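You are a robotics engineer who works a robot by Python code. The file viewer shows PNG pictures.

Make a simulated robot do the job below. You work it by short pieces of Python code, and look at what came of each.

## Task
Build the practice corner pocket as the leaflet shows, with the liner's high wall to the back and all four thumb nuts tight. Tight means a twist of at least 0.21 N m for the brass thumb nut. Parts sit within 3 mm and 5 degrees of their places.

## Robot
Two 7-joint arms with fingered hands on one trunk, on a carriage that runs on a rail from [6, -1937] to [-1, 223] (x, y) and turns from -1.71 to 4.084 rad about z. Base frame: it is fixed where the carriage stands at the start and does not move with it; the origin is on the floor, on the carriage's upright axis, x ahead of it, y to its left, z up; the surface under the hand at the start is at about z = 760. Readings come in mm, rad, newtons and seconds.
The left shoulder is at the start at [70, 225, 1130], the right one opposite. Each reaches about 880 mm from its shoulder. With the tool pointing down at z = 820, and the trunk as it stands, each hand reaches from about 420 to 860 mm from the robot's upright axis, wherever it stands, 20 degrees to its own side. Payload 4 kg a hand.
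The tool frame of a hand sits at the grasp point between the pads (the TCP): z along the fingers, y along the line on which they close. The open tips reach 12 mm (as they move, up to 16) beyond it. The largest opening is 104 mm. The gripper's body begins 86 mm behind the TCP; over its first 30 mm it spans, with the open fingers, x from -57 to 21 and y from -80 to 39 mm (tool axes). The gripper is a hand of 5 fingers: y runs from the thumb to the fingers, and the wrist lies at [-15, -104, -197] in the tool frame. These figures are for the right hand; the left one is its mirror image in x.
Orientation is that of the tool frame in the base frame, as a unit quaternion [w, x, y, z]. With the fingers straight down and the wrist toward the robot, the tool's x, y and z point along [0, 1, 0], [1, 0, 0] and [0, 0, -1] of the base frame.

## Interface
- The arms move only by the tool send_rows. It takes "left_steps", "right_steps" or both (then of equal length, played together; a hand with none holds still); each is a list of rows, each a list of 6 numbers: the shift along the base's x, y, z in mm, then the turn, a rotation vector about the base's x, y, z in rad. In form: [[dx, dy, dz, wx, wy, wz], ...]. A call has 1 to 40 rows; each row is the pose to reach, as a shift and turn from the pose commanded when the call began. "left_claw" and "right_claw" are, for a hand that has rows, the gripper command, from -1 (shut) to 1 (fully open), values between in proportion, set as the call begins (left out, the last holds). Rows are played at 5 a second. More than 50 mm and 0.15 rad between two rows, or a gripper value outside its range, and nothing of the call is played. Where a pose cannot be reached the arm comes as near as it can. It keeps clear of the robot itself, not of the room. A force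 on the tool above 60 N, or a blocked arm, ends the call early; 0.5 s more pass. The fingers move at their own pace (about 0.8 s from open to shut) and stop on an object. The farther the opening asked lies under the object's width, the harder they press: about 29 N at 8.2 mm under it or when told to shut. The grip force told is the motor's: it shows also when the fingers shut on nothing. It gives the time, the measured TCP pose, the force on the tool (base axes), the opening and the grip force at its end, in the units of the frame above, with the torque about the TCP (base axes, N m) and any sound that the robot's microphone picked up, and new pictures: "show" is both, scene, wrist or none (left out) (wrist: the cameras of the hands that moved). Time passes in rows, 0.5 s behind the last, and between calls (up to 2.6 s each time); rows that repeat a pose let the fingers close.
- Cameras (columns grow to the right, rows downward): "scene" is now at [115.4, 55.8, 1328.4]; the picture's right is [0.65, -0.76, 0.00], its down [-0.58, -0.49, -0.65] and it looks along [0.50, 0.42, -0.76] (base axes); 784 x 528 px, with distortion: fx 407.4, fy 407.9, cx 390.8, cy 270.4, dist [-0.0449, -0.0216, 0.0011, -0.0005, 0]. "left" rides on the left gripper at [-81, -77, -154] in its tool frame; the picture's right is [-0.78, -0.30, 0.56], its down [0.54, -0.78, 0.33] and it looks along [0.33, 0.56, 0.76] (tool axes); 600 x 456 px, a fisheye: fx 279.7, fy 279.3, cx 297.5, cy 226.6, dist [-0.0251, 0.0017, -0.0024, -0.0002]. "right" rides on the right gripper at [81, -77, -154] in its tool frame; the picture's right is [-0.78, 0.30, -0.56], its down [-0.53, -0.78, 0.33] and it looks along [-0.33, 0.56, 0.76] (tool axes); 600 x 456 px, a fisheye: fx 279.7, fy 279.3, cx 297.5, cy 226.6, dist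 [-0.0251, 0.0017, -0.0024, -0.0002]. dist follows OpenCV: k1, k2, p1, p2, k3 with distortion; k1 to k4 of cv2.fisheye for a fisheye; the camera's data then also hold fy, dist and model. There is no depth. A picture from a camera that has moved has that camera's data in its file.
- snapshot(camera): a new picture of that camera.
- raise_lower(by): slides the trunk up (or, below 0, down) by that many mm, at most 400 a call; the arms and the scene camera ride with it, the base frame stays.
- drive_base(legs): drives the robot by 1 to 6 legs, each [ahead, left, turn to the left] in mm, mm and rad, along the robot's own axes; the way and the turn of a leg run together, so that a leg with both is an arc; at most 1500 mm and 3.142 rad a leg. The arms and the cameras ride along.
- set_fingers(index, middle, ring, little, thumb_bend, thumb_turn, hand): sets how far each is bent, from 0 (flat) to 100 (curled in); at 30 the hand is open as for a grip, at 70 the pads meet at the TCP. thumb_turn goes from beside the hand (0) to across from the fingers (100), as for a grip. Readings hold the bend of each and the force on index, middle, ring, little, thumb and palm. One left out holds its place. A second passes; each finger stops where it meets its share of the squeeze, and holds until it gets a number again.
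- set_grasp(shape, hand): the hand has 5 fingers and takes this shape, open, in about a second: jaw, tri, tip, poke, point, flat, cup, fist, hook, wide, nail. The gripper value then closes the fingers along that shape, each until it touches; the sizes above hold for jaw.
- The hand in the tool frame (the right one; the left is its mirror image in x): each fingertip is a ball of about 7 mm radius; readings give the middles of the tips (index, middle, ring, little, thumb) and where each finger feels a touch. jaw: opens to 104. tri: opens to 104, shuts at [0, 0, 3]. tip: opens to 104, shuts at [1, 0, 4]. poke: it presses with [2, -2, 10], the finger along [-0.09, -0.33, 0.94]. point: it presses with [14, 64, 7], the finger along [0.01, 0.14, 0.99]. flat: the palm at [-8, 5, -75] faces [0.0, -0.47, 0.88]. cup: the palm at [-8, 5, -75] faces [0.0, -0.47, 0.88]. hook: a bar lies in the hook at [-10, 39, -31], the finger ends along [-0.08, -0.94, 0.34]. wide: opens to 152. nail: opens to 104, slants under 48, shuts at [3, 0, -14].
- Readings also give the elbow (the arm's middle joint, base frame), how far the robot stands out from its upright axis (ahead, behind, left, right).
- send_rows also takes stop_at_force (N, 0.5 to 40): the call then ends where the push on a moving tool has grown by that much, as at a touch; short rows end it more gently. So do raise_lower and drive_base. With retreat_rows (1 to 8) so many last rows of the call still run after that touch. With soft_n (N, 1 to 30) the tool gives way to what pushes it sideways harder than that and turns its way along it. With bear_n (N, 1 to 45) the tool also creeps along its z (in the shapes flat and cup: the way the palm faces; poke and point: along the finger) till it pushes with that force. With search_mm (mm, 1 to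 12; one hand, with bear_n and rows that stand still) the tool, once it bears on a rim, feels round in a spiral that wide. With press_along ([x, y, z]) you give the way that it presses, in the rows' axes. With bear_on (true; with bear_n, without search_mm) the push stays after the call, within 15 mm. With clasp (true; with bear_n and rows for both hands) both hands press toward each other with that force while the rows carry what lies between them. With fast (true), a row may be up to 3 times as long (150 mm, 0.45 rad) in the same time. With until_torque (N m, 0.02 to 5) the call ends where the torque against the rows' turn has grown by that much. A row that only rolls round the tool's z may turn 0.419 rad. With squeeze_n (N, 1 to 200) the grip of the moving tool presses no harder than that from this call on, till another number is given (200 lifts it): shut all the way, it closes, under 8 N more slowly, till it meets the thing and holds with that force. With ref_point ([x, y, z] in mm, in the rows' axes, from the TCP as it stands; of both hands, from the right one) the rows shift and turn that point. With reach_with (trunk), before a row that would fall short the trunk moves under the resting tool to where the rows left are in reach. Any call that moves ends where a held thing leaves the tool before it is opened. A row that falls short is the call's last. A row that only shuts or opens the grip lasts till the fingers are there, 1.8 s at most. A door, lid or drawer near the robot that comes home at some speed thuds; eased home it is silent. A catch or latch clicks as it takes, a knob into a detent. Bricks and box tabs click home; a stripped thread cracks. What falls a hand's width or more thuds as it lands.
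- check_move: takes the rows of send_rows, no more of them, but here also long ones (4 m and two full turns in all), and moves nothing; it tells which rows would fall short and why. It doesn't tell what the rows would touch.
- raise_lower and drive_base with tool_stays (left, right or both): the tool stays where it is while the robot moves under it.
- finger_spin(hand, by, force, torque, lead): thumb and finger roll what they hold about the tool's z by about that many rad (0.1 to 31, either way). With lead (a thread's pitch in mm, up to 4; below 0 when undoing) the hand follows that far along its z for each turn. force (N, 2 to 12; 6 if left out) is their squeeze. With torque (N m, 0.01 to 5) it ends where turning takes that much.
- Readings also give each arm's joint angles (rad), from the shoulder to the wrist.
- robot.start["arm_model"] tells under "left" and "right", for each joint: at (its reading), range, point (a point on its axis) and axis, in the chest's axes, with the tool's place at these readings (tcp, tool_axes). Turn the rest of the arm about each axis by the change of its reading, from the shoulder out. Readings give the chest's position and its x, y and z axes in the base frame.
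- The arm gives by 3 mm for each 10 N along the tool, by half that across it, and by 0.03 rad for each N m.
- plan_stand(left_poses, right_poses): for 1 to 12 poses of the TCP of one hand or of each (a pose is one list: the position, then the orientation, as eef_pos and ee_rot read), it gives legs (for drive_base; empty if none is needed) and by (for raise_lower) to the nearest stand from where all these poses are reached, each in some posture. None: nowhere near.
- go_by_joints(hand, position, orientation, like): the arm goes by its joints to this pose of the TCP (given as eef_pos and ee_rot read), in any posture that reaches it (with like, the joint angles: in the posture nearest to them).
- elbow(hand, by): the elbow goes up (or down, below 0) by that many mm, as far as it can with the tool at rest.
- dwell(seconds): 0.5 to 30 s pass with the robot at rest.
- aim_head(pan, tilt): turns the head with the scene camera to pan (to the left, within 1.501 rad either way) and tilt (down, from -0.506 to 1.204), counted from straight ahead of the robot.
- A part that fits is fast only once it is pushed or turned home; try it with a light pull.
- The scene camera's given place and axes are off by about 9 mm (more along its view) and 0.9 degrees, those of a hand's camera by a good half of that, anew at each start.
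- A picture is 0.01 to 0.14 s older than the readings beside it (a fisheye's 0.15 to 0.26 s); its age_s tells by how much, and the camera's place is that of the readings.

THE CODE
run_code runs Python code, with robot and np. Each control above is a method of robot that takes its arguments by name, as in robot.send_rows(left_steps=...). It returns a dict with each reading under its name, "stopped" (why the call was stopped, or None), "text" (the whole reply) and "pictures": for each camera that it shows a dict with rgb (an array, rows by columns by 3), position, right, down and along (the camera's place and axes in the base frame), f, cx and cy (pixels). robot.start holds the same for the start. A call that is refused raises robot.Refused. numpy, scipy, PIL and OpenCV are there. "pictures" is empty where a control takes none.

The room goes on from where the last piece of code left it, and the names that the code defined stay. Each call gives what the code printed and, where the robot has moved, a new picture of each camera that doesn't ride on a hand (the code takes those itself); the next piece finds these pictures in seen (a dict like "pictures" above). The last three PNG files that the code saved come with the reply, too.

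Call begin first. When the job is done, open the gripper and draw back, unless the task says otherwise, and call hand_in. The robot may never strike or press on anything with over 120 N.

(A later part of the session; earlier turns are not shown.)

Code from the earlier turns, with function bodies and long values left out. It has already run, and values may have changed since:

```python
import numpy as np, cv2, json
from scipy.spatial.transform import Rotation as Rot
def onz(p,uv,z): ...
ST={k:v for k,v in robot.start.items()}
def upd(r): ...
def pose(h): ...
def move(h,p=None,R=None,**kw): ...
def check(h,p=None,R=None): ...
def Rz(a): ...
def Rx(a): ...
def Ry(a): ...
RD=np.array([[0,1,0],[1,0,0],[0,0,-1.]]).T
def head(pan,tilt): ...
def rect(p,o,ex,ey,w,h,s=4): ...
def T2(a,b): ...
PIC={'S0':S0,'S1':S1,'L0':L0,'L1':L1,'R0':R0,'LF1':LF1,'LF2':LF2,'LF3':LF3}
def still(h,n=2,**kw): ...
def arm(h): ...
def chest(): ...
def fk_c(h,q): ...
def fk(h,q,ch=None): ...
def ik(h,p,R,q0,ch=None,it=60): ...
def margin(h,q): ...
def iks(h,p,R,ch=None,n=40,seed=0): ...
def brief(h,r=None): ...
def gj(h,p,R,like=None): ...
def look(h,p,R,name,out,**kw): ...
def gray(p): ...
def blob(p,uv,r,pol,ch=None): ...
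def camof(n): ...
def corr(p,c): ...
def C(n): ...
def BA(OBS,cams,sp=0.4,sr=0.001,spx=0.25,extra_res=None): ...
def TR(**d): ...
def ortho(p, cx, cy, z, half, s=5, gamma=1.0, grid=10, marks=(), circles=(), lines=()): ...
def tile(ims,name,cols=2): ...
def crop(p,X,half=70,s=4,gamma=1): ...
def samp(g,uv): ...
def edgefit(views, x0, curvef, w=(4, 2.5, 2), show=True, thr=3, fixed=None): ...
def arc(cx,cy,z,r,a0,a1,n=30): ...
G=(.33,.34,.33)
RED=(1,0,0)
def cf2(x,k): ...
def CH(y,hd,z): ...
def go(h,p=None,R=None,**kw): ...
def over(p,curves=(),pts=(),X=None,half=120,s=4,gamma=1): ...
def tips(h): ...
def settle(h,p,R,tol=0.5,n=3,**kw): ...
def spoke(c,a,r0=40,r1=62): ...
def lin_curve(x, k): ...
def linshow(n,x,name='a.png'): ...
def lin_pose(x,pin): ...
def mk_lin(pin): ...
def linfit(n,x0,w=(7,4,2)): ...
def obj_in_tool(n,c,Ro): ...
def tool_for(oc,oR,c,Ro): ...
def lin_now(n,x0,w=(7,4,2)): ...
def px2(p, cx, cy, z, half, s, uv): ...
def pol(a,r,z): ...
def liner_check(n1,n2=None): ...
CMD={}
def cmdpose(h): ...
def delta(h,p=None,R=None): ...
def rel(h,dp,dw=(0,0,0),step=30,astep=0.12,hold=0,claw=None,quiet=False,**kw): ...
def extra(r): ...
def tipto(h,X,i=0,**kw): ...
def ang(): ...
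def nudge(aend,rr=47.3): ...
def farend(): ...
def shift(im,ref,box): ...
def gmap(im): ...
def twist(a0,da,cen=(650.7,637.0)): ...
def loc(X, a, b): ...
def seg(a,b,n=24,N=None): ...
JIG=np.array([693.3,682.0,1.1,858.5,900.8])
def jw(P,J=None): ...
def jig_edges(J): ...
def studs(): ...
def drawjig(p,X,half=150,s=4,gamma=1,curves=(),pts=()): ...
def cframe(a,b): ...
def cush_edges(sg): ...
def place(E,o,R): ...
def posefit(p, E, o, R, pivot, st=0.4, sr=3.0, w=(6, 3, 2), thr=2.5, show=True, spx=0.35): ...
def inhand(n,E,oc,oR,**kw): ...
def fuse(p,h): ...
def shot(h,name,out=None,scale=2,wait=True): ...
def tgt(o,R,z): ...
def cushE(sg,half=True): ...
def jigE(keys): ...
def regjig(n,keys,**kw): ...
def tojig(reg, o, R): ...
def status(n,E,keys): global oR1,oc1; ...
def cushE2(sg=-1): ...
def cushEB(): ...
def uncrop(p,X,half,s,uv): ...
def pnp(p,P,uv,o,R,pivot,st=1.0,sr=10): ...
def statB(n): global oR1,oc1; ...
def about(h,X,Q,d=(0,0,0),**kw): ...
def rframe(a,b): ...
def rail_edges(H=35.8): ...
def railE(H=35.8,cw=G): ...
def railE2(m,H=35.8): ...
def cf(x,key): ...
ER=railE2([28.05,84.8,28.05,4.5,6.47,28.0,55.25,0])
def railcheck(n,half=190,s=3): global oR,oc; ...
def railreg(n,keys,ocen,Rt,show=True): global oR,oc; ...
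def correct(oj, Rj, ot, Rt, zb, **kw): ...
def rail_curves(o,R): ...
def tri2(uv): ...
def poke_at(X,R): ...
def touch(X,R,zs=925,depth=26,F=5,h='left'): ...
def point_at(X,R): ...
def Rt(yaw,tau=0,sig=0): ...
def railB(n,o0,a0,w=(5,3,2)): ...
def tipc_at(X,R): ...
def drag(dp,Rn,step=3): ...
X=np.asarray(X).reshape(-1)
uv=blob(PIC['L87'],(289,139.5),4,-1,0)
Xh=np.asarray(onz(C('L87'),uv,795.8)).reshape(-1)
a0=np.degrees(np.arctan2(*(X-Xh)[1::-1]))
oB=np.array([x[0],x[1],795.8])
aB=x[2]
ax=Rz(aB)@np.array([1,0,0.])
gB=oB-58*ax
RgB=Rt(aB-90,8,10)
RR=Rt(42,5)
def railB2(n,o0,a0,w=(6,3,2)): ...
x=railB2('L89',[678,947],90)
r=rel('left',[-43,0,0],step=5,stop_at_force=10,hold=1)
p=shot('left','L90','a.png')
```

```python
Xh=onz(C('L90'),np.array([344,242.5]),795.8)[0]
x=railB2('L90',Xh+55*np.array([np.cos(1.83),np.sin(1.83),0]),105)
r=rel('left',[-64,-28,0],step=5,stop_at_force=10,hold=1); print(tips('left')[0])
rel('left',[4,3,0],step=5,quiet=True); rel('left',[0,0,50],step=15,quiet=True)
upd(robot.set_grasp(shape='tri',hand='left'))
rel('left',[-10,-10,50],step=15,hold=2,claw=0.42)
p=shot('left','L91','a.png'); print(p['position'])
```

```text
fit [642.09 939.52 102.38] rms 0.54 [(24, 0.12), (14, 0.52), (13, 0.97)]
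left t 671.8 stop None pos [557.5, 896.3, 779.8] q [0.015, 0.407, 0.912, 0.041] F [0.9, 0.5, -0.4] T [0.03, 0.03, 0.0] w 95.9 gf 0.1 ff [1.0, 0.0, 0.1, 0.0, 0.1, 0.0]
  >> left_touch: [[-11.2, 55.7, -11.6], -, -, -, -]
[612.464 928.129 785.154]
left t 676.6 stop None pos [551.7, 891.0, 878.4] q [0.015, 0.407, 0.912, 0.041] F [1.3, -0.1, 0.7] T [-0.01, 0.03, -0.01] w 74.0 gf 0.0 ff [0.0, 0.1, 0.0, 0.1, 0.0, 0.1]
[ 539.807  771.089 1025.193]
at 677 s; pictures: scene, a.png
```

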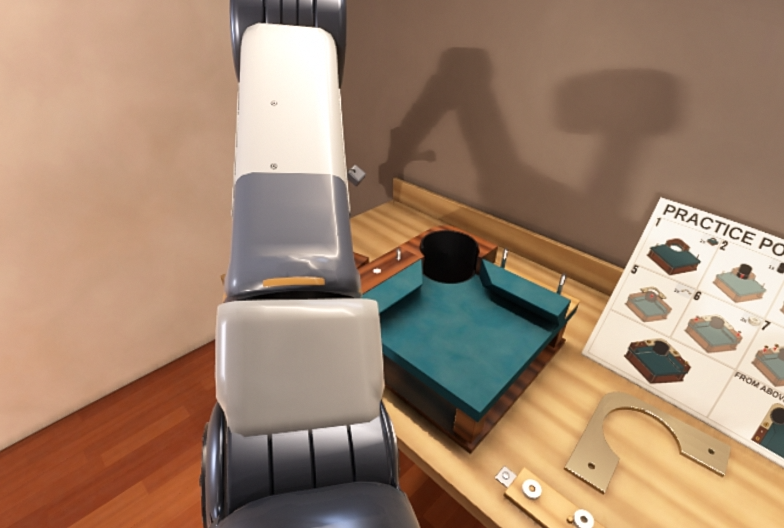

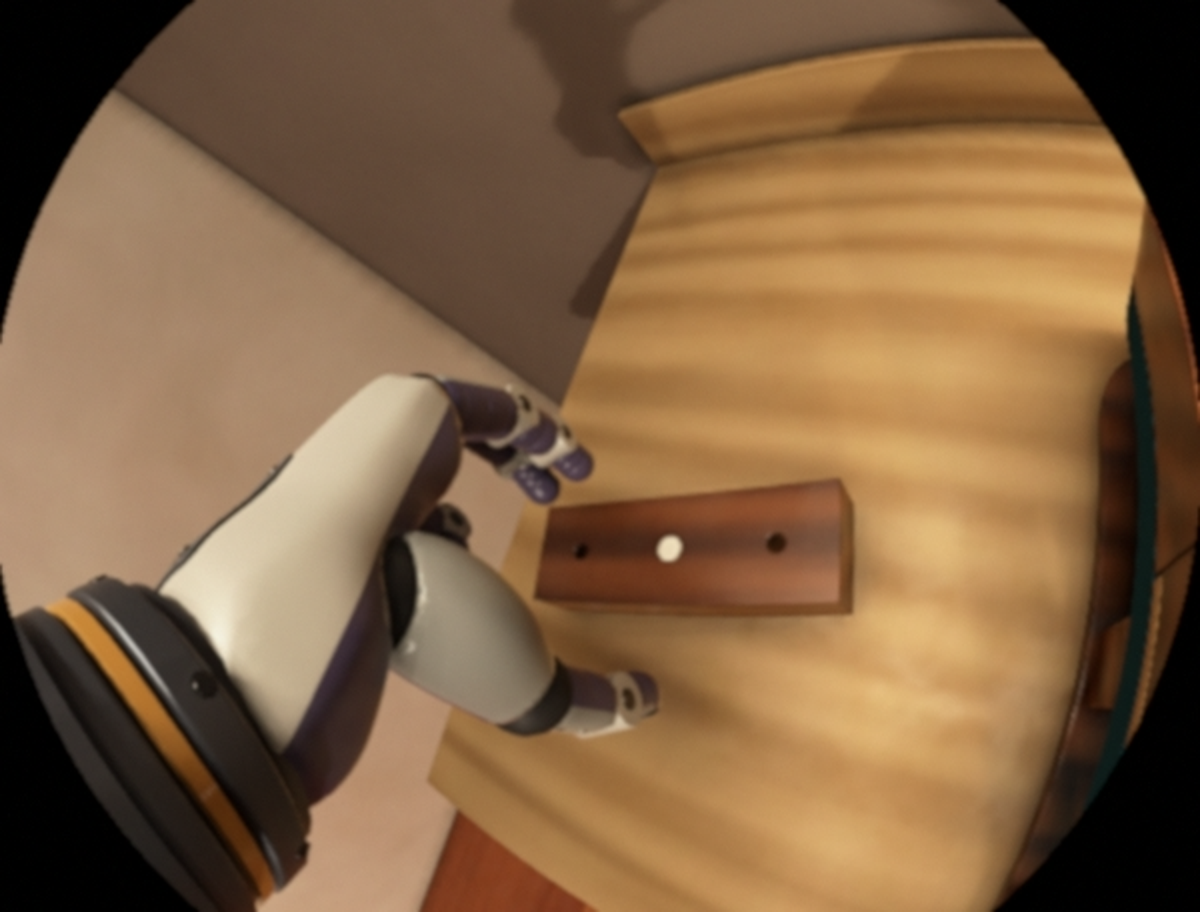

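```python
X=onz(C('L91'),np.array([334.5,274]),795.8)[0]; Xh=onz(C('L91'),np.array([388,271.5]),795.8)[0]; a0=np.degrees(np.arctan2(*(X-Xh)[1::-1]))
x=railB('L91',X,a0,w=(3,2)); oB=np.array([x[0],x[1],795.8]); aB=x[2]
arm('left')
RgB=Rt(aB-90,-7,0)
r=check('left',np.array([oB[0],oB[1],860]),RgB)
s=iks('left',np.array([oB[0],oB[1],785]),RgB,n=60); s=[t for t in s if t[2][2]>1080 and t[0]>0.1]
for m,q,e in s[:8]: print('   ',round(m,2),q.round(2).tolist(),np.round(e).tolist())
```

```text
fit [580.06 915.04 103.52] rms 0.42 [(24, 0.44), (24, 0.11), (24, -0.13)]
  elbow [338.0, 605.4, 1275.2] q [-0.202, 2.267, -1.445, 1.459, 1.316, 0.258, 1.707] chest [-1.2, 221.2, 1076.6]
every row is in reach
left fingertips at the last pose, as now bent (base frame): [[624.0, 916.0, 851.0], [620.0, 934.0, 851.0], [574.0, 939.0, 916.0], [571.0, 950.0, 921.0], [536.0, 903.0, 863.0]]
    0.73 [0.36, 1.8, -1.53, 0.77, 0.01, 0.68, 2.24] [311.0, 690.0, 1130.0]
    0.73 [0.28, 1.8, -1.5, 0.77, 0.08, 0.69, 2.21] [315.0, 687.0, 1132.0]
    0.73 [0.29, 1.8, -1.5, 0.77, 0.07, 0.69, 2.21] [315.0, 688.0, 1131.0]
    0.73 [-0.21, 1.82, -1.32, 0.77, 0.51, 0.72, 2.03] [343.0, 671.0, 1138.0]
    0.73 [-0.41, 1.83, -1.26, 0.77, 0.69, 0.75, 1.96] [356.0, 663.0, 1137.0]
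    0.6 [1.39, 1.84, -1.9, 0.77, 2.26, -0.8, -0.56] [264.0, 712.0, 1083.0]
    0.6 [-0.55, 1.84, -1.22, 0.77, 0.82, 0.78, 1.92] [365.0, 657.0, 1136.0]
    0.6 [1.72, 1.18, 1.97, 0.77, 1.67, 1.08, 1.79] [420.0, 614.0, 1085.0]
at 677 s; pictures: scene
```

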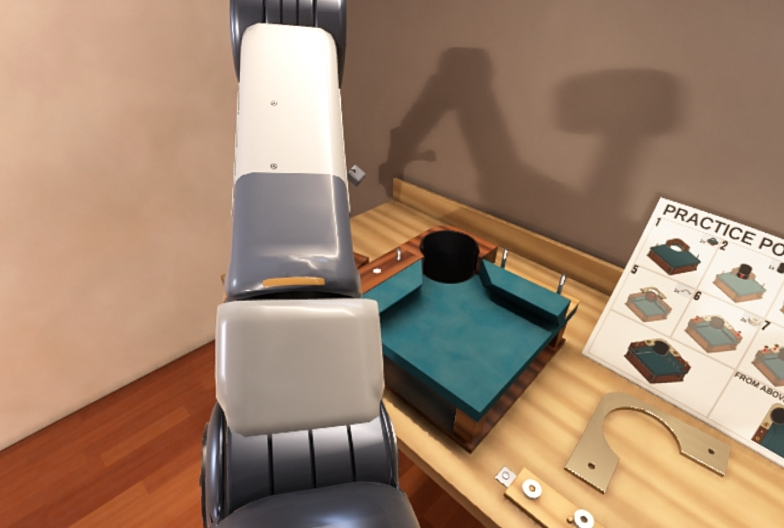

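```python
go('left',np.array([545,880,990.]),Rt(42,5),step=25)
s=iks('left',np.array([560,890,960.]),RgB,n=60); s=[t for t in s if t[2][2]>1080 and t[0]>0.1 and t[1][5]<0]
for m,q,e in s[:8]: print('   ',round(m,2),q.round(2).tolist(),np.round(e).tolist())
```

```text
left t 678.8 stop None pos [546.6, 879.7, 990.2] q [0.021, 0.407, 0.912, 0.039] F [0.1, -0.8, -0.3] T [-0.01, 0.02, -0.01] w 74.0 gf 0.1 ff [0.0, 0.0, 0.0, 0.0, 0.1, 0.0]
  elbow [356.7, 533.7, 1316.8] q [-0.372, 2.496, -1.569, 1.471, 1.187, 0.545, 2.026] chest [-1.2, 221.4, 1076.0]
    0.58 [2.05, 0.97, 1.33, 1.01, -1.37, -1.43, -1.32] [443.0, 567.0, 1161.0]
    0.49 [0.98, 2.07, -1.22, 1.01, 2.05, -1.06, -0.32] [210.0, 712.0, 1164.0]
    0.48 [0.93, 2.08, -1.23, 1.01, 2.11, -1.04, -0.34] [211.0, 710.0, 1172.0]
    0.47 [0.88, 2.09, -1.23, 1.01, 2.17, -1.01, -0.35] [213.0, 707.0, 1179.0]
    0.46 [1.84, 1.0, 1.28, 1.01, -1.16, -1.55, -1.28] [450.0, 569.0, 1127.0]
    0.34 [-0.34, 2.23, -1.56, 1.01, -2.28, -0.97, -1.19] [358.0, 603.0, 1257.0]
    0.28 [-0.13, 2.22, -1.49, 1.01, -2.58, -0.89, -1.07] [326.0, 621.0, 1264.0]
at 679 s; pictures: scene
```

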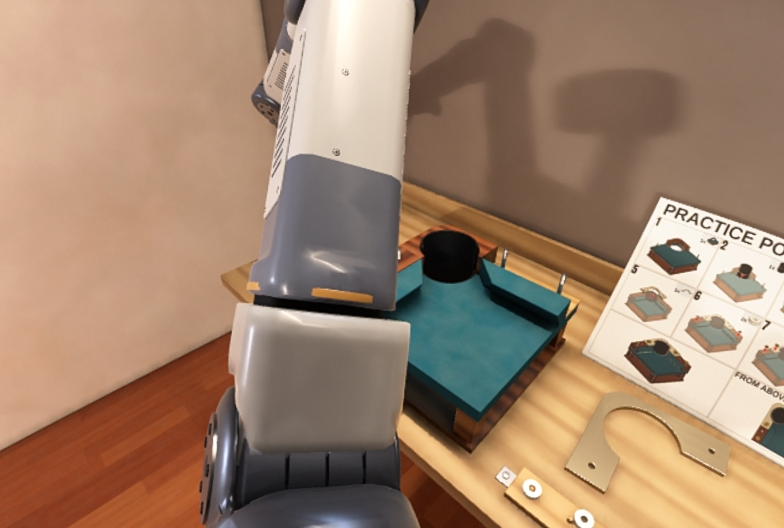

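```python
gj('left',np.array([560,890,980.]),RgB,like=[1.15,2.05,-1.2,1.01,1.85,-1.2,-0.25]); CMD['left']=pose('left')
r=check('left',np.array([oB[0],oB[1],785]),RgB)
go('left',np.array([oB[0],oB[1],860]),RgB,hold=2)
shot('left','L92'); x=railB('L92',oB,aB,w=(3,2))
over(C('L92'),rail_curves(np.array([x[0],x[1],795.8]),Rz(x[2]-90)),X=oB,half=150,s=3).save('a.png')
```

```text
left t 682.7 stop None pos [561.6, 889.6, 980.5] q [-0.038, 0.619, 0.783, -0.05] F [0.0, 0.6, 1.4] T [0.0, -0.03, -0.01] w 74.0 gf 0.0 ff [0.0, 0.0, 0.1, 0.1, 0.0, 0.0]
  elbow [209.6, 716.9, 1141.3] q [1.145, 2.035, -1.133, 0.988, 1.843, -1.213, -0.283] chest [-1.1, 221.4, 1076.4]
every row is in reach
left fingertips at the last pose, as now bent (base frame): [[623.0, 917.0, 775.0], [618.0, 934.0, 775.0], [572.0, 939.0, 841.0], [569.0, 950.0, 846.0], [535.0, 905.0, 787.0]]
left t 684.3 stop None pos [578.5, 917.4, 859.2] q [-0.038, 0.619, 0.783, -0.046] F [-0.2, -0.2, -0.1] T [0.0, -0.04, -0.01] w 74.0 gf 0.1 ff [0.0, 0.1, 0.0, 0.1, 0.0, 0.0]
  elbow [244.2, 718.9, 1095.6] q [1.367, 1.911, -1.574, 0.829, 1.969, -0.984, -0.433] chest [-1.4, 221.1, 1076.4]
fit [580.17 916.09 103.42] rms 0.34 [(24, 0.43), (24, -0.23), (24, -0.05)]
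at 685 s; pictures: scene, a.png
```

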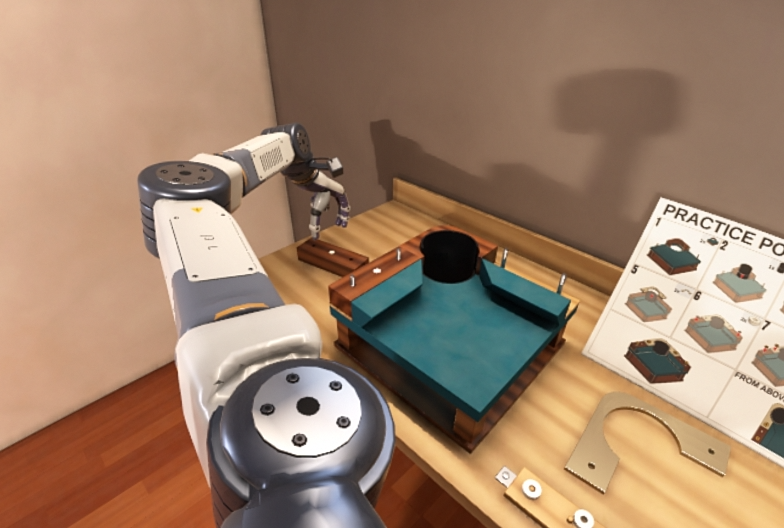

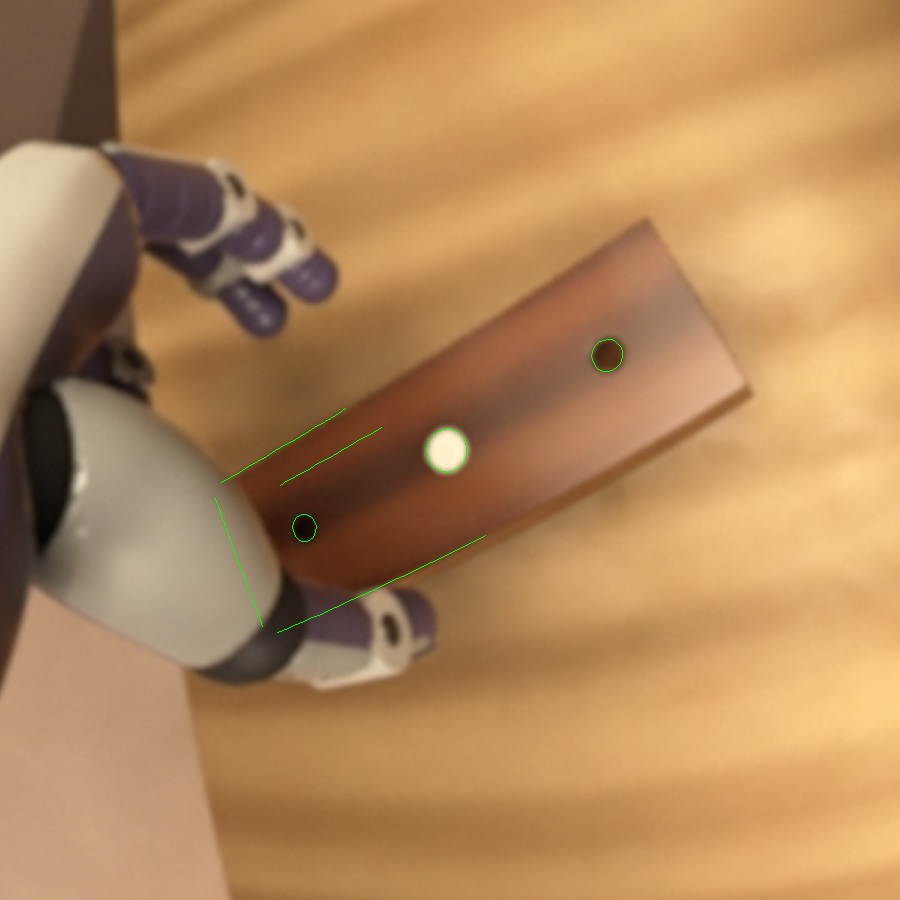

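```python
oB=np.array([580.2,915.8,795.8]); aB=103.4; RB0=Rz(aB+90); RgB=Rt(aB-90,-7,0)
go('left',np.array([oB[0]+0.5,oB[1],812]),RgB,hold=1,step=20)
r=go('left',np.array([oB[0]+0.5,oB[1],786]),RgB,hold=2,step=5,stop_at_force=2.5)
assert not r['stopped']
still('left',6,left_claw=-0.5,squeeze_n=20); print(tips('left'))
shot('left','L93')
p,R=PIC['L93']['tcp']; o1,R1_=posefit(C('L93'),ER,oB,RB0,oB-[0,0,12],st=0.7,sr=2.0,w=(4,3,2)); oc,oR=R.T@(o1-p),R.T@R1_
rel('left',[0,0,10],step=3,hold=3); print(ST['left_mean force'])
shot('left','L94'); oc,oR,o,Ro=inhand('L94',ER,oc,oR,w=(4,3,2)); print(oc.round(2),np.degrees(Rot.from_matrix(Ro@RB0.T).as_rotvec()).round(2))
over(C('L94'),rail_curves(o,Ro),X=o,half=150,s=3).save('a.png')
```

```text
left t 685.9 stop None pos [579.6, 915.0, 812.0] q [-0.038, 0.619, 0.783, -0.046] F [1.0, -0.2, 0.3] T [0.0, 0.0, -0.02] w 74.0 gf 0.1 ff [0.1, 0.0, 0.0, 0.1, 0.0, 0.0]
  elbow [251.9, 717.4, 1081.4] q [1.457, 1.88, -1.791, 0.808, 2.065, -0.878, -0.482] chest [-1.1, 221.3, 1076.4]
left t 687.7 stop None pos [579.6, 915.5, 786.6] q [-0.038, 0.619, 0.783, -0.046] F [-0.3, -0.5, 0.4] T [0.0, 0.0, 0.02] w 74.0 gf 0.0 ff [0.0, 0.0, 0.0, 0.1, 0.1, 0.0]
  elbow [258.3, 715.0, 1072.5] q [1.52, 1.857, -1.923, 0.778, 2.135, -0.827, -0.522] chest [-1.2, 221.3, 1076.4]
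[[611.122 913.173 779.344]
 [607.001 930.597 778.2  ]
 [575.868 939.901 851.374]
 [573.089 951.451 856.457]
 [545.199 906.784 787.546]]
posefit [-0.37 -1.23  0.37  0.17  0.09 -0.09] [(23, 0.0), (16, -0.48), (14, -0.07), (24, -0.49), (24, -0.07), (14, 0.29)]
left t 691.9 stop None pos [580.4, 916.1, 794.2] q [-0.038, 0.619, 0.783, -0.046] F [0.1, 0.2, -2.2] T [0.0, -0.01, -0.01] w 47.7 gf 19.7 ff [10.3, 9.6, 0.0, 0.0, 20.0, 0.0]
  >> left_touch: [[-8.8, 28.2, 3.6], [8.8, 28.4, 4.3], -, -, [0.0, -29.9, 3.1]]
[-0.13, -0.11, -2.17]
posefit [-0.15 -0.05 -0.04  0.38  0.76 -0.08] [(24, 0.12), (16, -0.38), (14, 0.01), (24, -0.24), (24, -0.12), (14, 0.21)]
[-0.71 -1.78 -9.68] [ 0.47  0.91 -0.25]
at 693 s; pictures: scene, a.png
```

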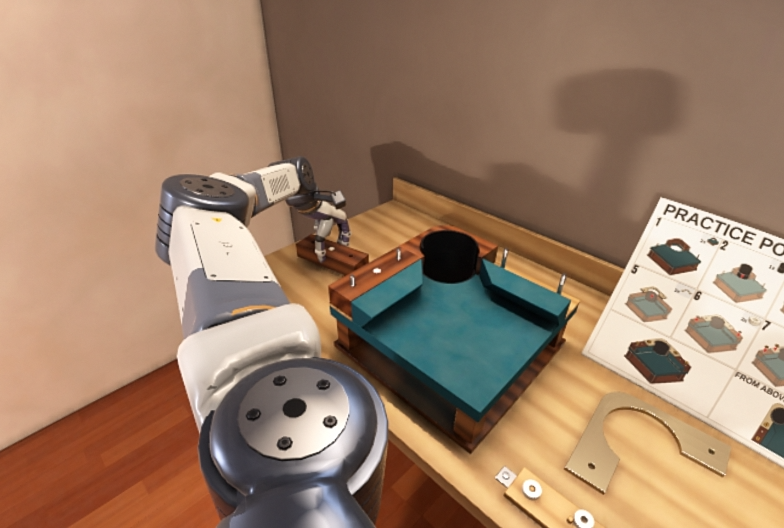

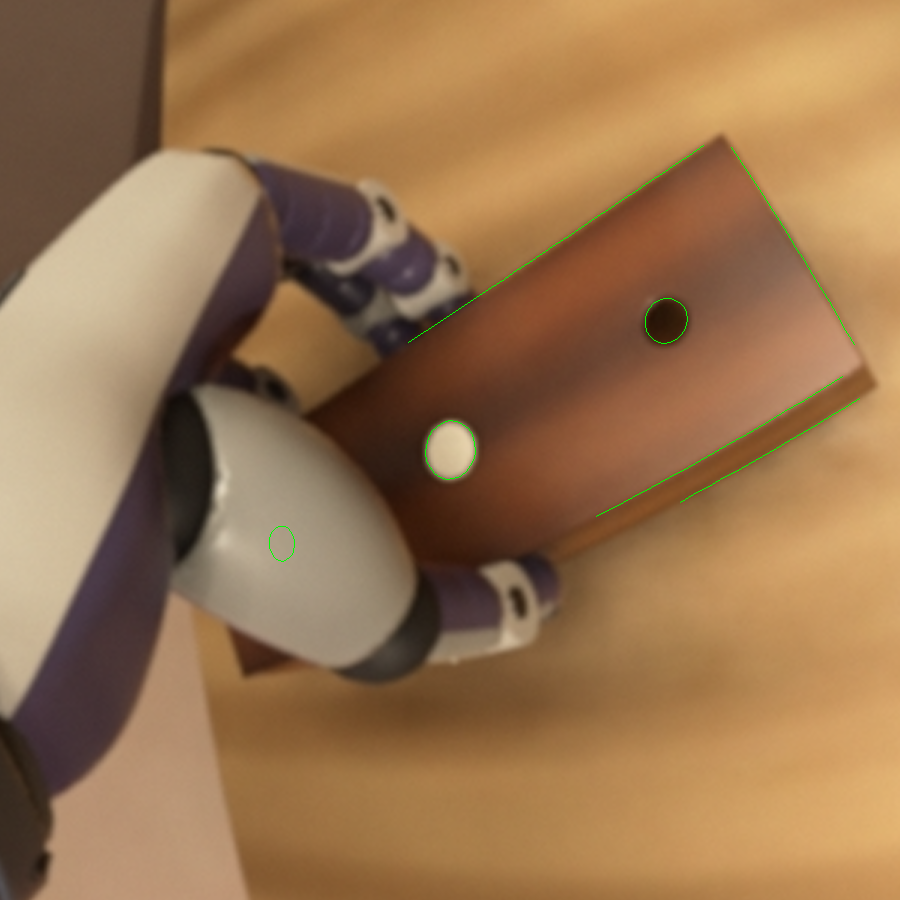

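```python
go('left',np.array([570,900,920.]),RgB,step=20)
r=upd(robot.raise_lower(by=80)); CMD['left']=pose('left'); CMD['right']=pose('right'); brief('left')
oT2=jw(np.array([0,-191,0.])); RT2=Rz(JIG[2]+180)
pp,RR=tgt(oT2,RT2,920+10+35.8); print(pp)
go('left',np.array([620,680,1000.]),RR,step=25)
go('left',np.array([pp[0],pp[1],1000.]),RR,step=25)
go('left',pp,RR,step=10,hold=3)
o,Ro,oj,Rj=railreg('L95',['right'],None,RT2)
drawjig(C('L95'),o,half=220,s=2.5,curves=rail_curves(o,Ro)).save('a.png')
```

```text
left t 694.4 stop None pos [570.1, 901.9, 921.5] q [-0.038, 0.619, 0.783, -0.046] F [-0.2, 0.0, -2.4] T [-0.01, 0.02, -0.04] w 47.4 gf 20.2 ff [10.7, 9.4, 0.1, 0.0, 20.1, 0.0]
  >> left_touch: [[-8.6, 26.1, 4.1], [8.2, 27.4, 3.6], -, -, [-2.3, -30.0, 1.9]]
  elbow [221.5, 717.5, 1113.1] q [1.257, 1.99, -1.337, 0.955, 1.864, -1.094, -0.325] chest [-0.9, 221.5, 1076.4]
left t 696.0 stop None pos [570.6, 900.6, 1000.3] q [-0.038, 0.619, 0.783, -0.046] F [-0.6, 0.1, -2.6] T [0.0, -0.03, -0.01] w 47.4 gf 20.4 ff [10.6, 9.4, 0.0, 0.1, 20.1, 0.0]
  >> left_touch: [[-9.2, 26.6, 3.7], [7.6, 27.1, 3.8], -, -, [-0.7, -29.5, 2.4]]
[697.707 491.667 955.983]
left t 698.5 stop None pos [621.0, 680.6, 1001.4] q [-0.033, 0.697, 0.715, -0.044] F [0.5, -0.5, -2.3] T [0.0, -0.01, -0.03] w 46.8 gf 19.8 ff [10.4, 8.7, 0.0, 0.0, 19.1, 0.1]
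  >> left_touch: [[-8.3, 27.1, 4.7], [7.9, 26.4, 5.1], -, -, [0.0, -30.0, 2.4]]
  elbow [217.9, 716.7, 1214.4] q [1.129, 2.023, -1.192, 1.625, 1.674, -1.007, 0.19] chest [0.1, 221.5, 1152.6]
left t 700.9 stop None pos [697.6, 492.0, 1001.0] q [-0.033, 0.696, 0.716, -0.044] F [0.5, 0.1, -1.9] T [0.0, 0.02, -0.01] w 46.8 gf 20.2 ff [10.1, 8.8, 0.0, 0.0, 19.0, 0.0]
  >> left_touch: [[-7.6, 27.0, 4.3], [9.3, 27.1, 5.8], -, -, [0.0, -29.9, 3.4]]
  elbow [345.4, 674.6, 1157.0] q [1.045, 1.58, -0.885, 1.703, 1.278, -1.295, 0.679] chest [0.4, 221.4, 1151.5]
left t 702.5 stop None pos [697.6, 491.1, 955.7] q [-0.033, 0.697, 0.715, -0.044] F [-0.2, 0.1, -2.5] T [-0.01, 0.0, -0.01] w 46.8 gf 20.2 ff [10.1, 8.9, 0.0, 0.1, 18.8, 0.0]
  >> left_touch: [[-7.3, 27.5, 4.0], [9.0, 26.4, 4.0], -, -, [-0.1, -30.1, 3.3]]
  elbow [339.5, 678.6, 1157.5] q [0.97, 1.592, -0.948, 1.716, 1.25, -1.162, 0.726] chest [0.7, 221.2, 1151.5]
posefit [-0.    0.17 -0.    0.02  0.   -0.06] [(23, 0.06)]
oc [-0.3  -1.63 -9.75] rot [-1.49  0.79  0.54] world [[695.3, 545.5, 929.2], [698.5, 435.6, 932.0]] jig [[-0.8, -136.7, 929.1], [0.4, -246.7, 932.0]]
at 703 s; pictures: scene, a.png
```

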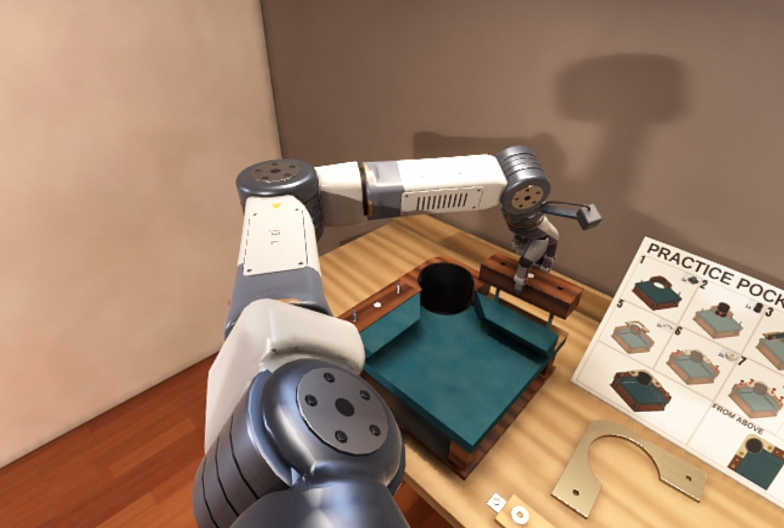

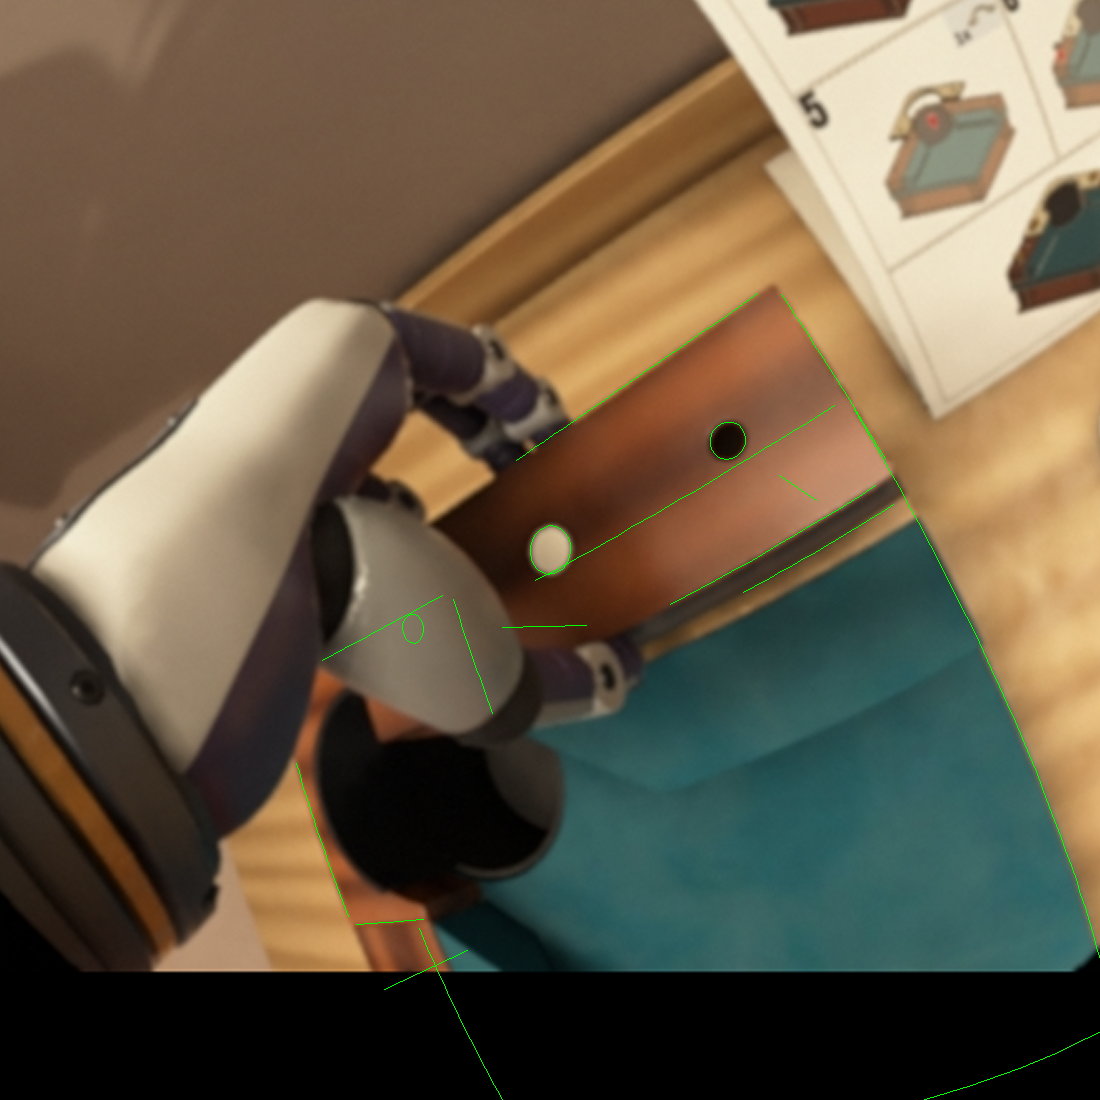

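```python
correct(oj,Rj,[0.5,-191.2],RT2,923.5,step=3,hold=3)
o,Ro,oj,Rj=railreg('L96',['right'],None,RT2)
```

```text
left t 704.4 stop None pos [698.0, 491.5, 949.7] q [-0.037, 0.699, 0.714, -0.031] F [0.2, 0.7, -2.4] T [0.01, -0.01, 0.03] w 46.8 gf 19.8 ff [10.2, 8.8, 0.1, 0.0, 18.9, 0.0]
  >> left_touch: [[-7.7, 26.7, 3.7], [8.7, 27.1, 5.7], -, -, [-0.1, -30.1, 3.0]]
posefit [-0.    0.22  0.    0.02  0.   -0.04] [(21, 0.01)]
oc [-0.32 -1.68 -9.78] rot [-0.49  0.59  0.05] world [[696.1, 546.4, 923.7], [698.3, 436.4, 924.7]] jig [[0.1, -135.9, 923.7], [0.3, -245.9, 924.6]]
at 705 s; pictures: scene, a.png
```

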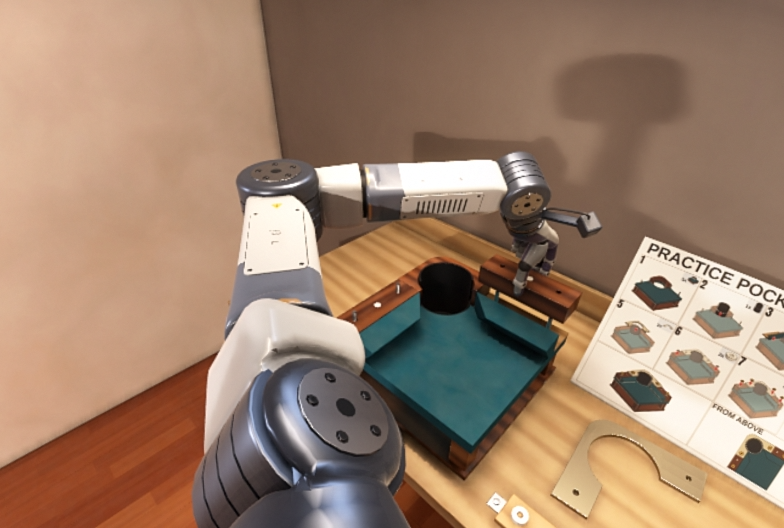

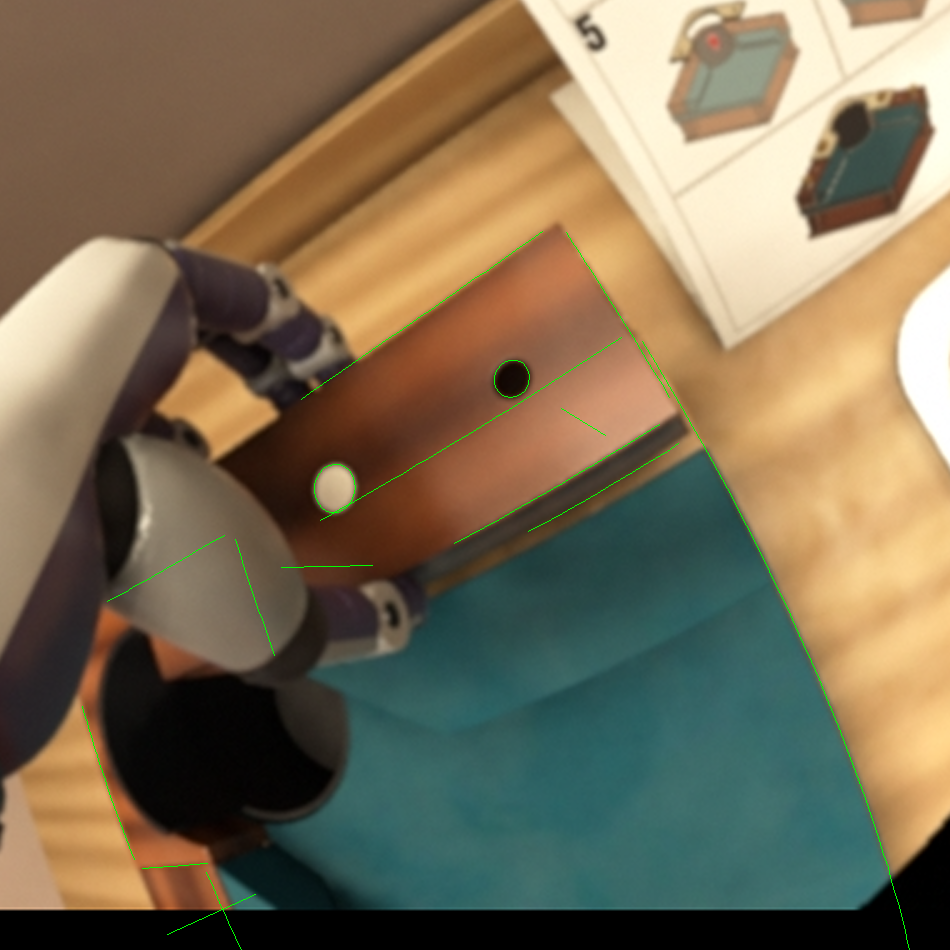

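```python
r=rel('left',[0.3,-0.2,-14],[np.radians(0.3),0,0],step=1.5,hold=2,stop_at_force=3)
print(ST.get('left_mean force'))
o,Ro,oj,Rj=railreg('L97',['right'],None,RT2)
```

```text
left t 707.6 stop None pos [696.9, 491.6, 935.4] q [-0.036, 0.699, 0.714, -0.027] F [-0.3, -0.3, -2.6] T [0.0, 0.02, -0.01] w 46.4 gf 20.3 ff [10.1, 9.4, 0.1, 0.1, 19.4, 0.1]
  >> left_touch: [[-7.6, 26.4, 4.1], [8.7, 26.4, 4.5], -, -, [0.0, -30.6, 2.3]]
[-0.08, -0.14, -2.13]
posefit [ 0.01 -0.51 -0.   -0.04 -0.    0.01] [(20, -0.03)]
oc [-0.44 -1.7  -9.98] rot [-0.56  0.7  -0.43] world [[694.8, 545.2, 909.5], [696.1, 435.3, 910.5]] jig [[-1.1, -136.1, 909.6], [-1.9, -246.1, 910.5]]
at 708 s; pictures: scene, a.png
```

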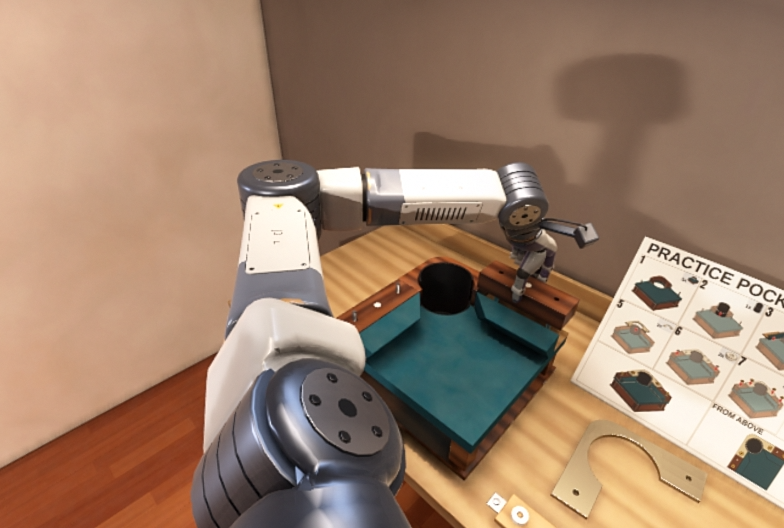

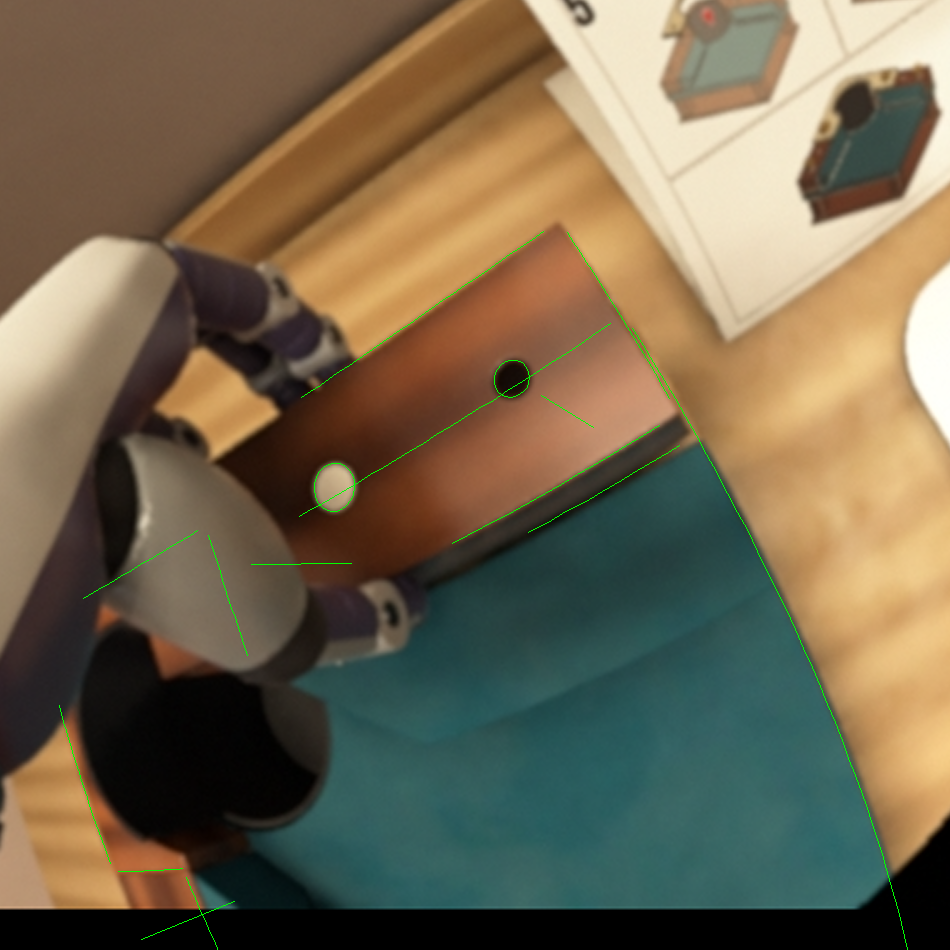

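```python
r=rel('left',[0.5,-0.7,-3],step=1.5,hold=1,stop_at_force=4)
r=rel('left',[0,0,-12],step=1.5,hold=2,stop_at_force=4)
print(ST.get('left_mean force'))
if not r['stopped']:
    r=rel('left',[0,0,-22],step=2,hold=2,stop_at_force=4)
o,Ro,oj,Rj=railreg('L98',['right'],None,RT2)
print(tips('left'))
```

```text
left t 709.2 stop None pos [699.7, 490.8, 932.6] q [-0.036, 0.699, 0.714, -0.027] F [0.1, 0.9, -3.3] T [0.0, 0.01, 0.03] w 46.5 gf 20.0 ff [10.1, 9.2, 0.0, 0.0, 19.2, 0.0]
  >> left_touch: [[-7.3, 26.6, 3.7], [8.9, 26.5, 4.4], -, -, [0.2, -30.2, 2.0]]
left t 711.4 stop None pos [697.7, 490.1, 919.8] q [-0.036, 0.699, 0.714, -0.027] F [0.5, 1.1, -3.0] T [-0.02, 0.02, -0.01] w 46.5 gf 19.7 ff [10.2, 9.1, 0.0, 0.0, 19.2, 0.1]
  >> left_touch: [[-8.7, 26.9, 3.5], [7.8, 27.2, 4.7], -, -, [-0.4, -29.8, 1.7]]
[0.32, 0.72, -2.54]
left t 713.7 stop stopped in row 9 (left hand): the force on the tool changed by as much as was asked; the commanded pose now lies on the row's line, as far along as the tool got pos [697.8, 490.4, 909.4] q [-0.038, 0.698, 0.714, -0.027] F [0.1, 0.3, 0.7] T [-0.01, 0.06, 0.0] w 46.5 gf 20.2 ff [9.9, 9.3, 0.0, 0.1, 21.3, 0.1]
  >> left_touch: [[-8.4, 26.4, 3.5], [8.6, 27.2, 4.1], -, -, [-1.5, -31.1, 3.5]] | stopped in row 9 (left hand): the force on the tool changed by as much as was asked; the commanded pose now lies on the row's line, as far along as the tool got
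posefit [ 0.   -0.14 -0.   -0.01 -0.    0.01] [(18, -0.03)]
oc [-0.35 -1.83 -9.86] rot [ 1.37 -0.98 -0.06] world [[697.0, 545.7, 885.3], [699.1, 435.8, 882.7]] jig [[1.2, -136.2, 885.3], [1.1, -246.1, 882.7]]
[[728.838 483.45  902.581]
 [728.099 500.044 902.369]
 [699.823 514.549 975.727]
 [697.786 526.037 980.993]
 [662.329 489.477 909.097]]
at 714 s; pictures: scene, a.png
```

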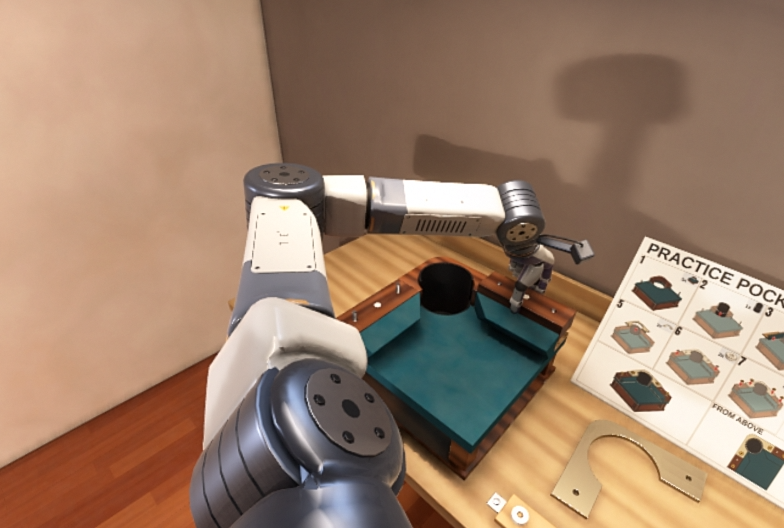

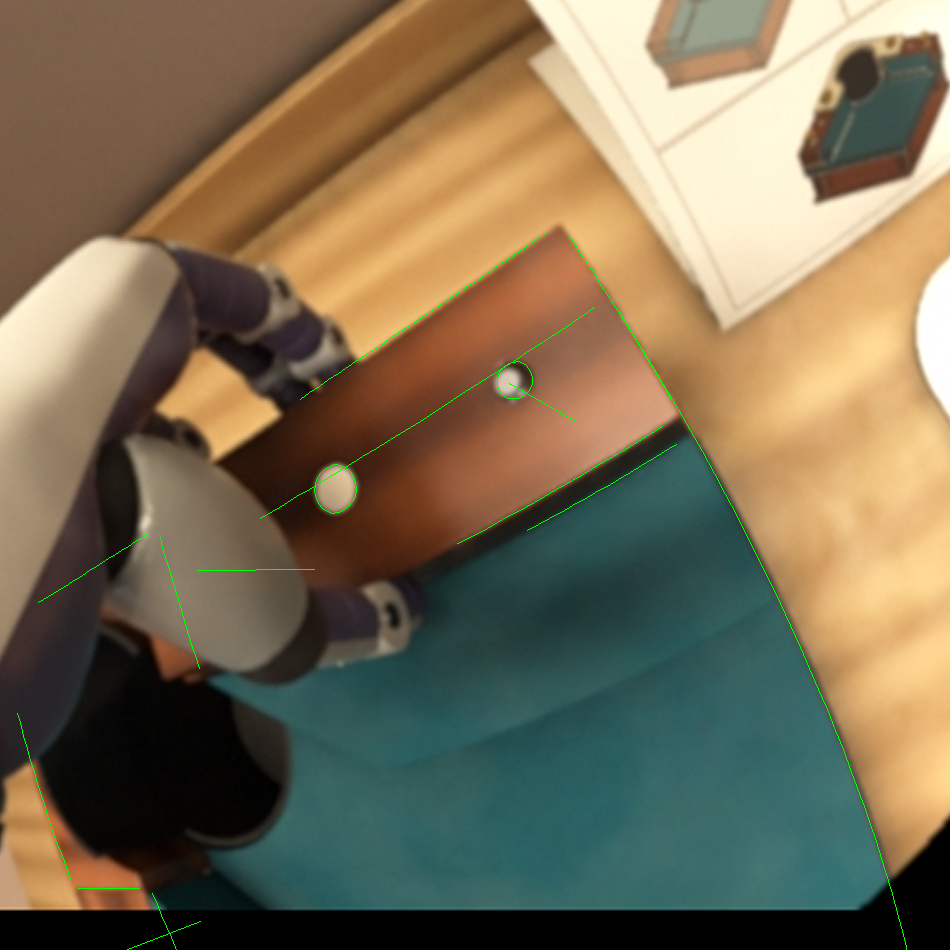

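```python
rel('left',[0,0,1.5],step=1.5,hold=1,quiet=True)
still('left',3,squeeze_n=3)
still('left',4,left_claw=0.35)
brief('left')
rel('left',[0,0,60],step=15,hold=2)
shot('left','L99')
oF2=jw(np.array([0,-191,900.1]))
over(C('L99'),rail_curves(oF2,RT2),X=oF2,half=170,s=3).save('a.png')
upd(robot.set_grasp(shape='poke',hand='left'))
```

```text
left t 717.7 stop None pos [698.0, 490.0, 910.8] q [-0.038, 0.699, 0.713, -0.028] F [0.2, 0.1, 0.2] T [-0.01, 0.0, -0.04] w 70.9 gf 0.2 ff [0.0, 0.1, 0.0, 0.1, 0.1, 0.0]
left t 719.0 stop None pos [696.6, 490.7, 970.3] q [-0.037, 0.699, 0.713, -0.027] F [-0.4, -0.1, 1.1] T [-0.05, -0.02, 0.01] w 70.9 gf 0.1 ff [0.1, 0.0, 0.0, 0.0, 0.0, 0.0]
at 721 s; pictures: scene, a.png
```

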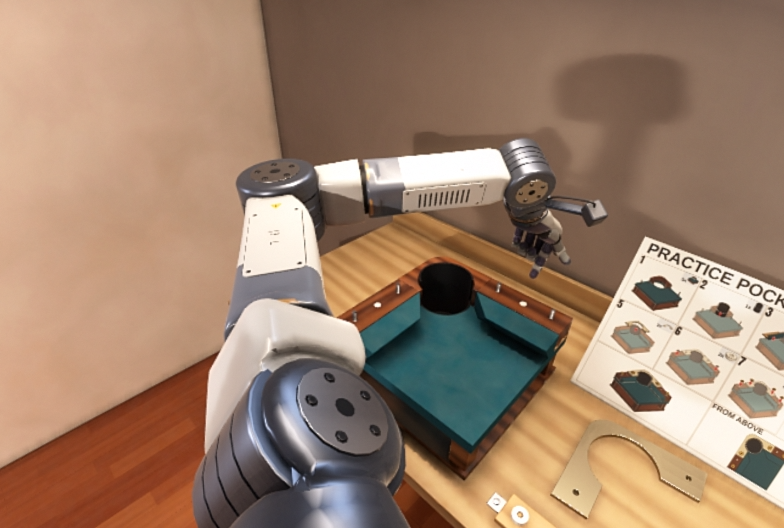

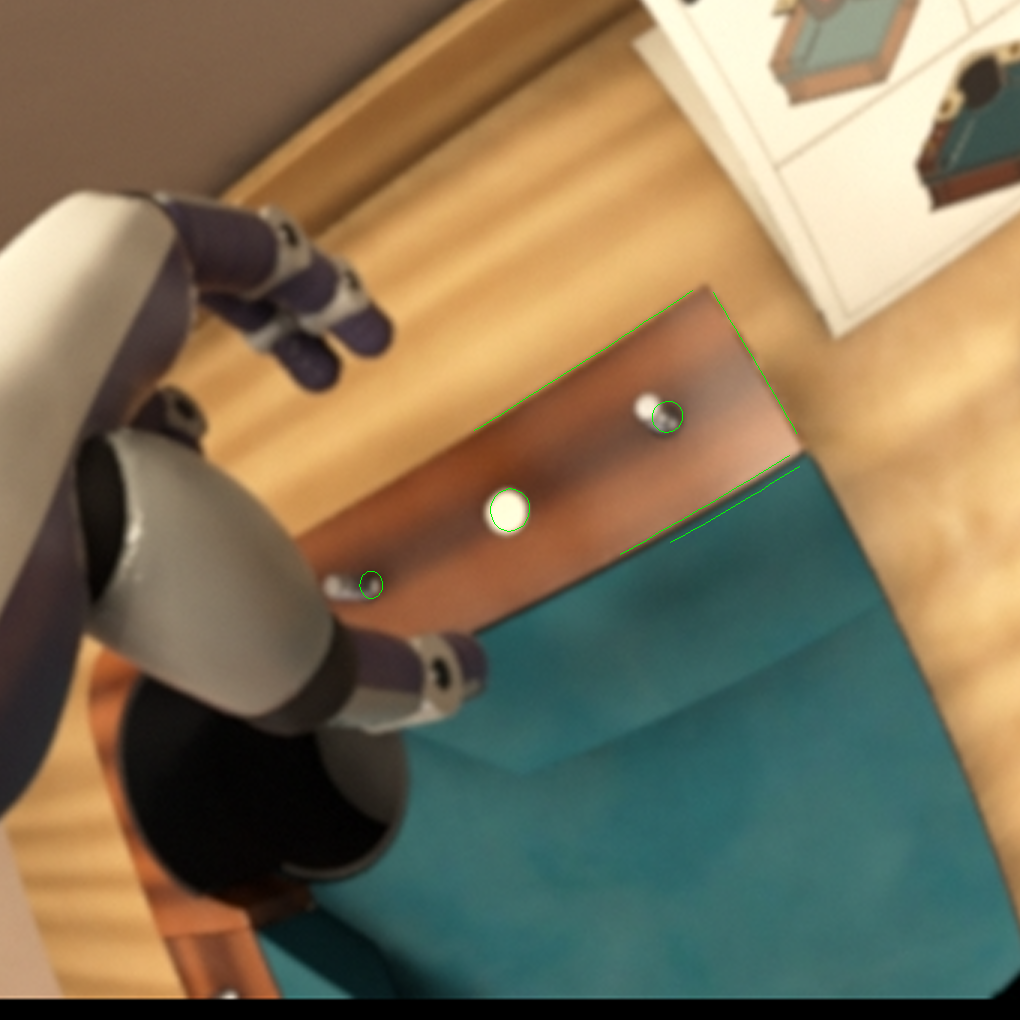

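```python
Rp=Rz(5)@RD
move('left',None,Rp,quiet=True)
touch([695.5,563],Rp); touch([698.3,419],Rp); touch([713,590],Rp)
rel('left',[0,0,70],step=20)
```

```text
[695.5, 563] tip [689.1 559.  911.1] tcp z 911.4 F [-1.93, -0.31, 5.5] True
[698.3, 419] tip [700.8 420.4 909.1] tcp z 912.5 F [-0.36, -0.11, 1.15] True
[713, 590] tip [715.5 589.9 909.6] tcp z 912.6 F [-0.07, 0.1, 0.4] True
left t 743.1 stop None pos [713.5, 593.4, 983.2] q [-0.003, 0.676, 0.737, 0.001] F [0.1, -0.6, -1.0] T [0.01, -0.03, -0.02] w 0.0 gf 0.0 ff [0.1, 0.1, 0.0, 0.0, 0.0, 0.0]
at 743 s; pictures: scene
```

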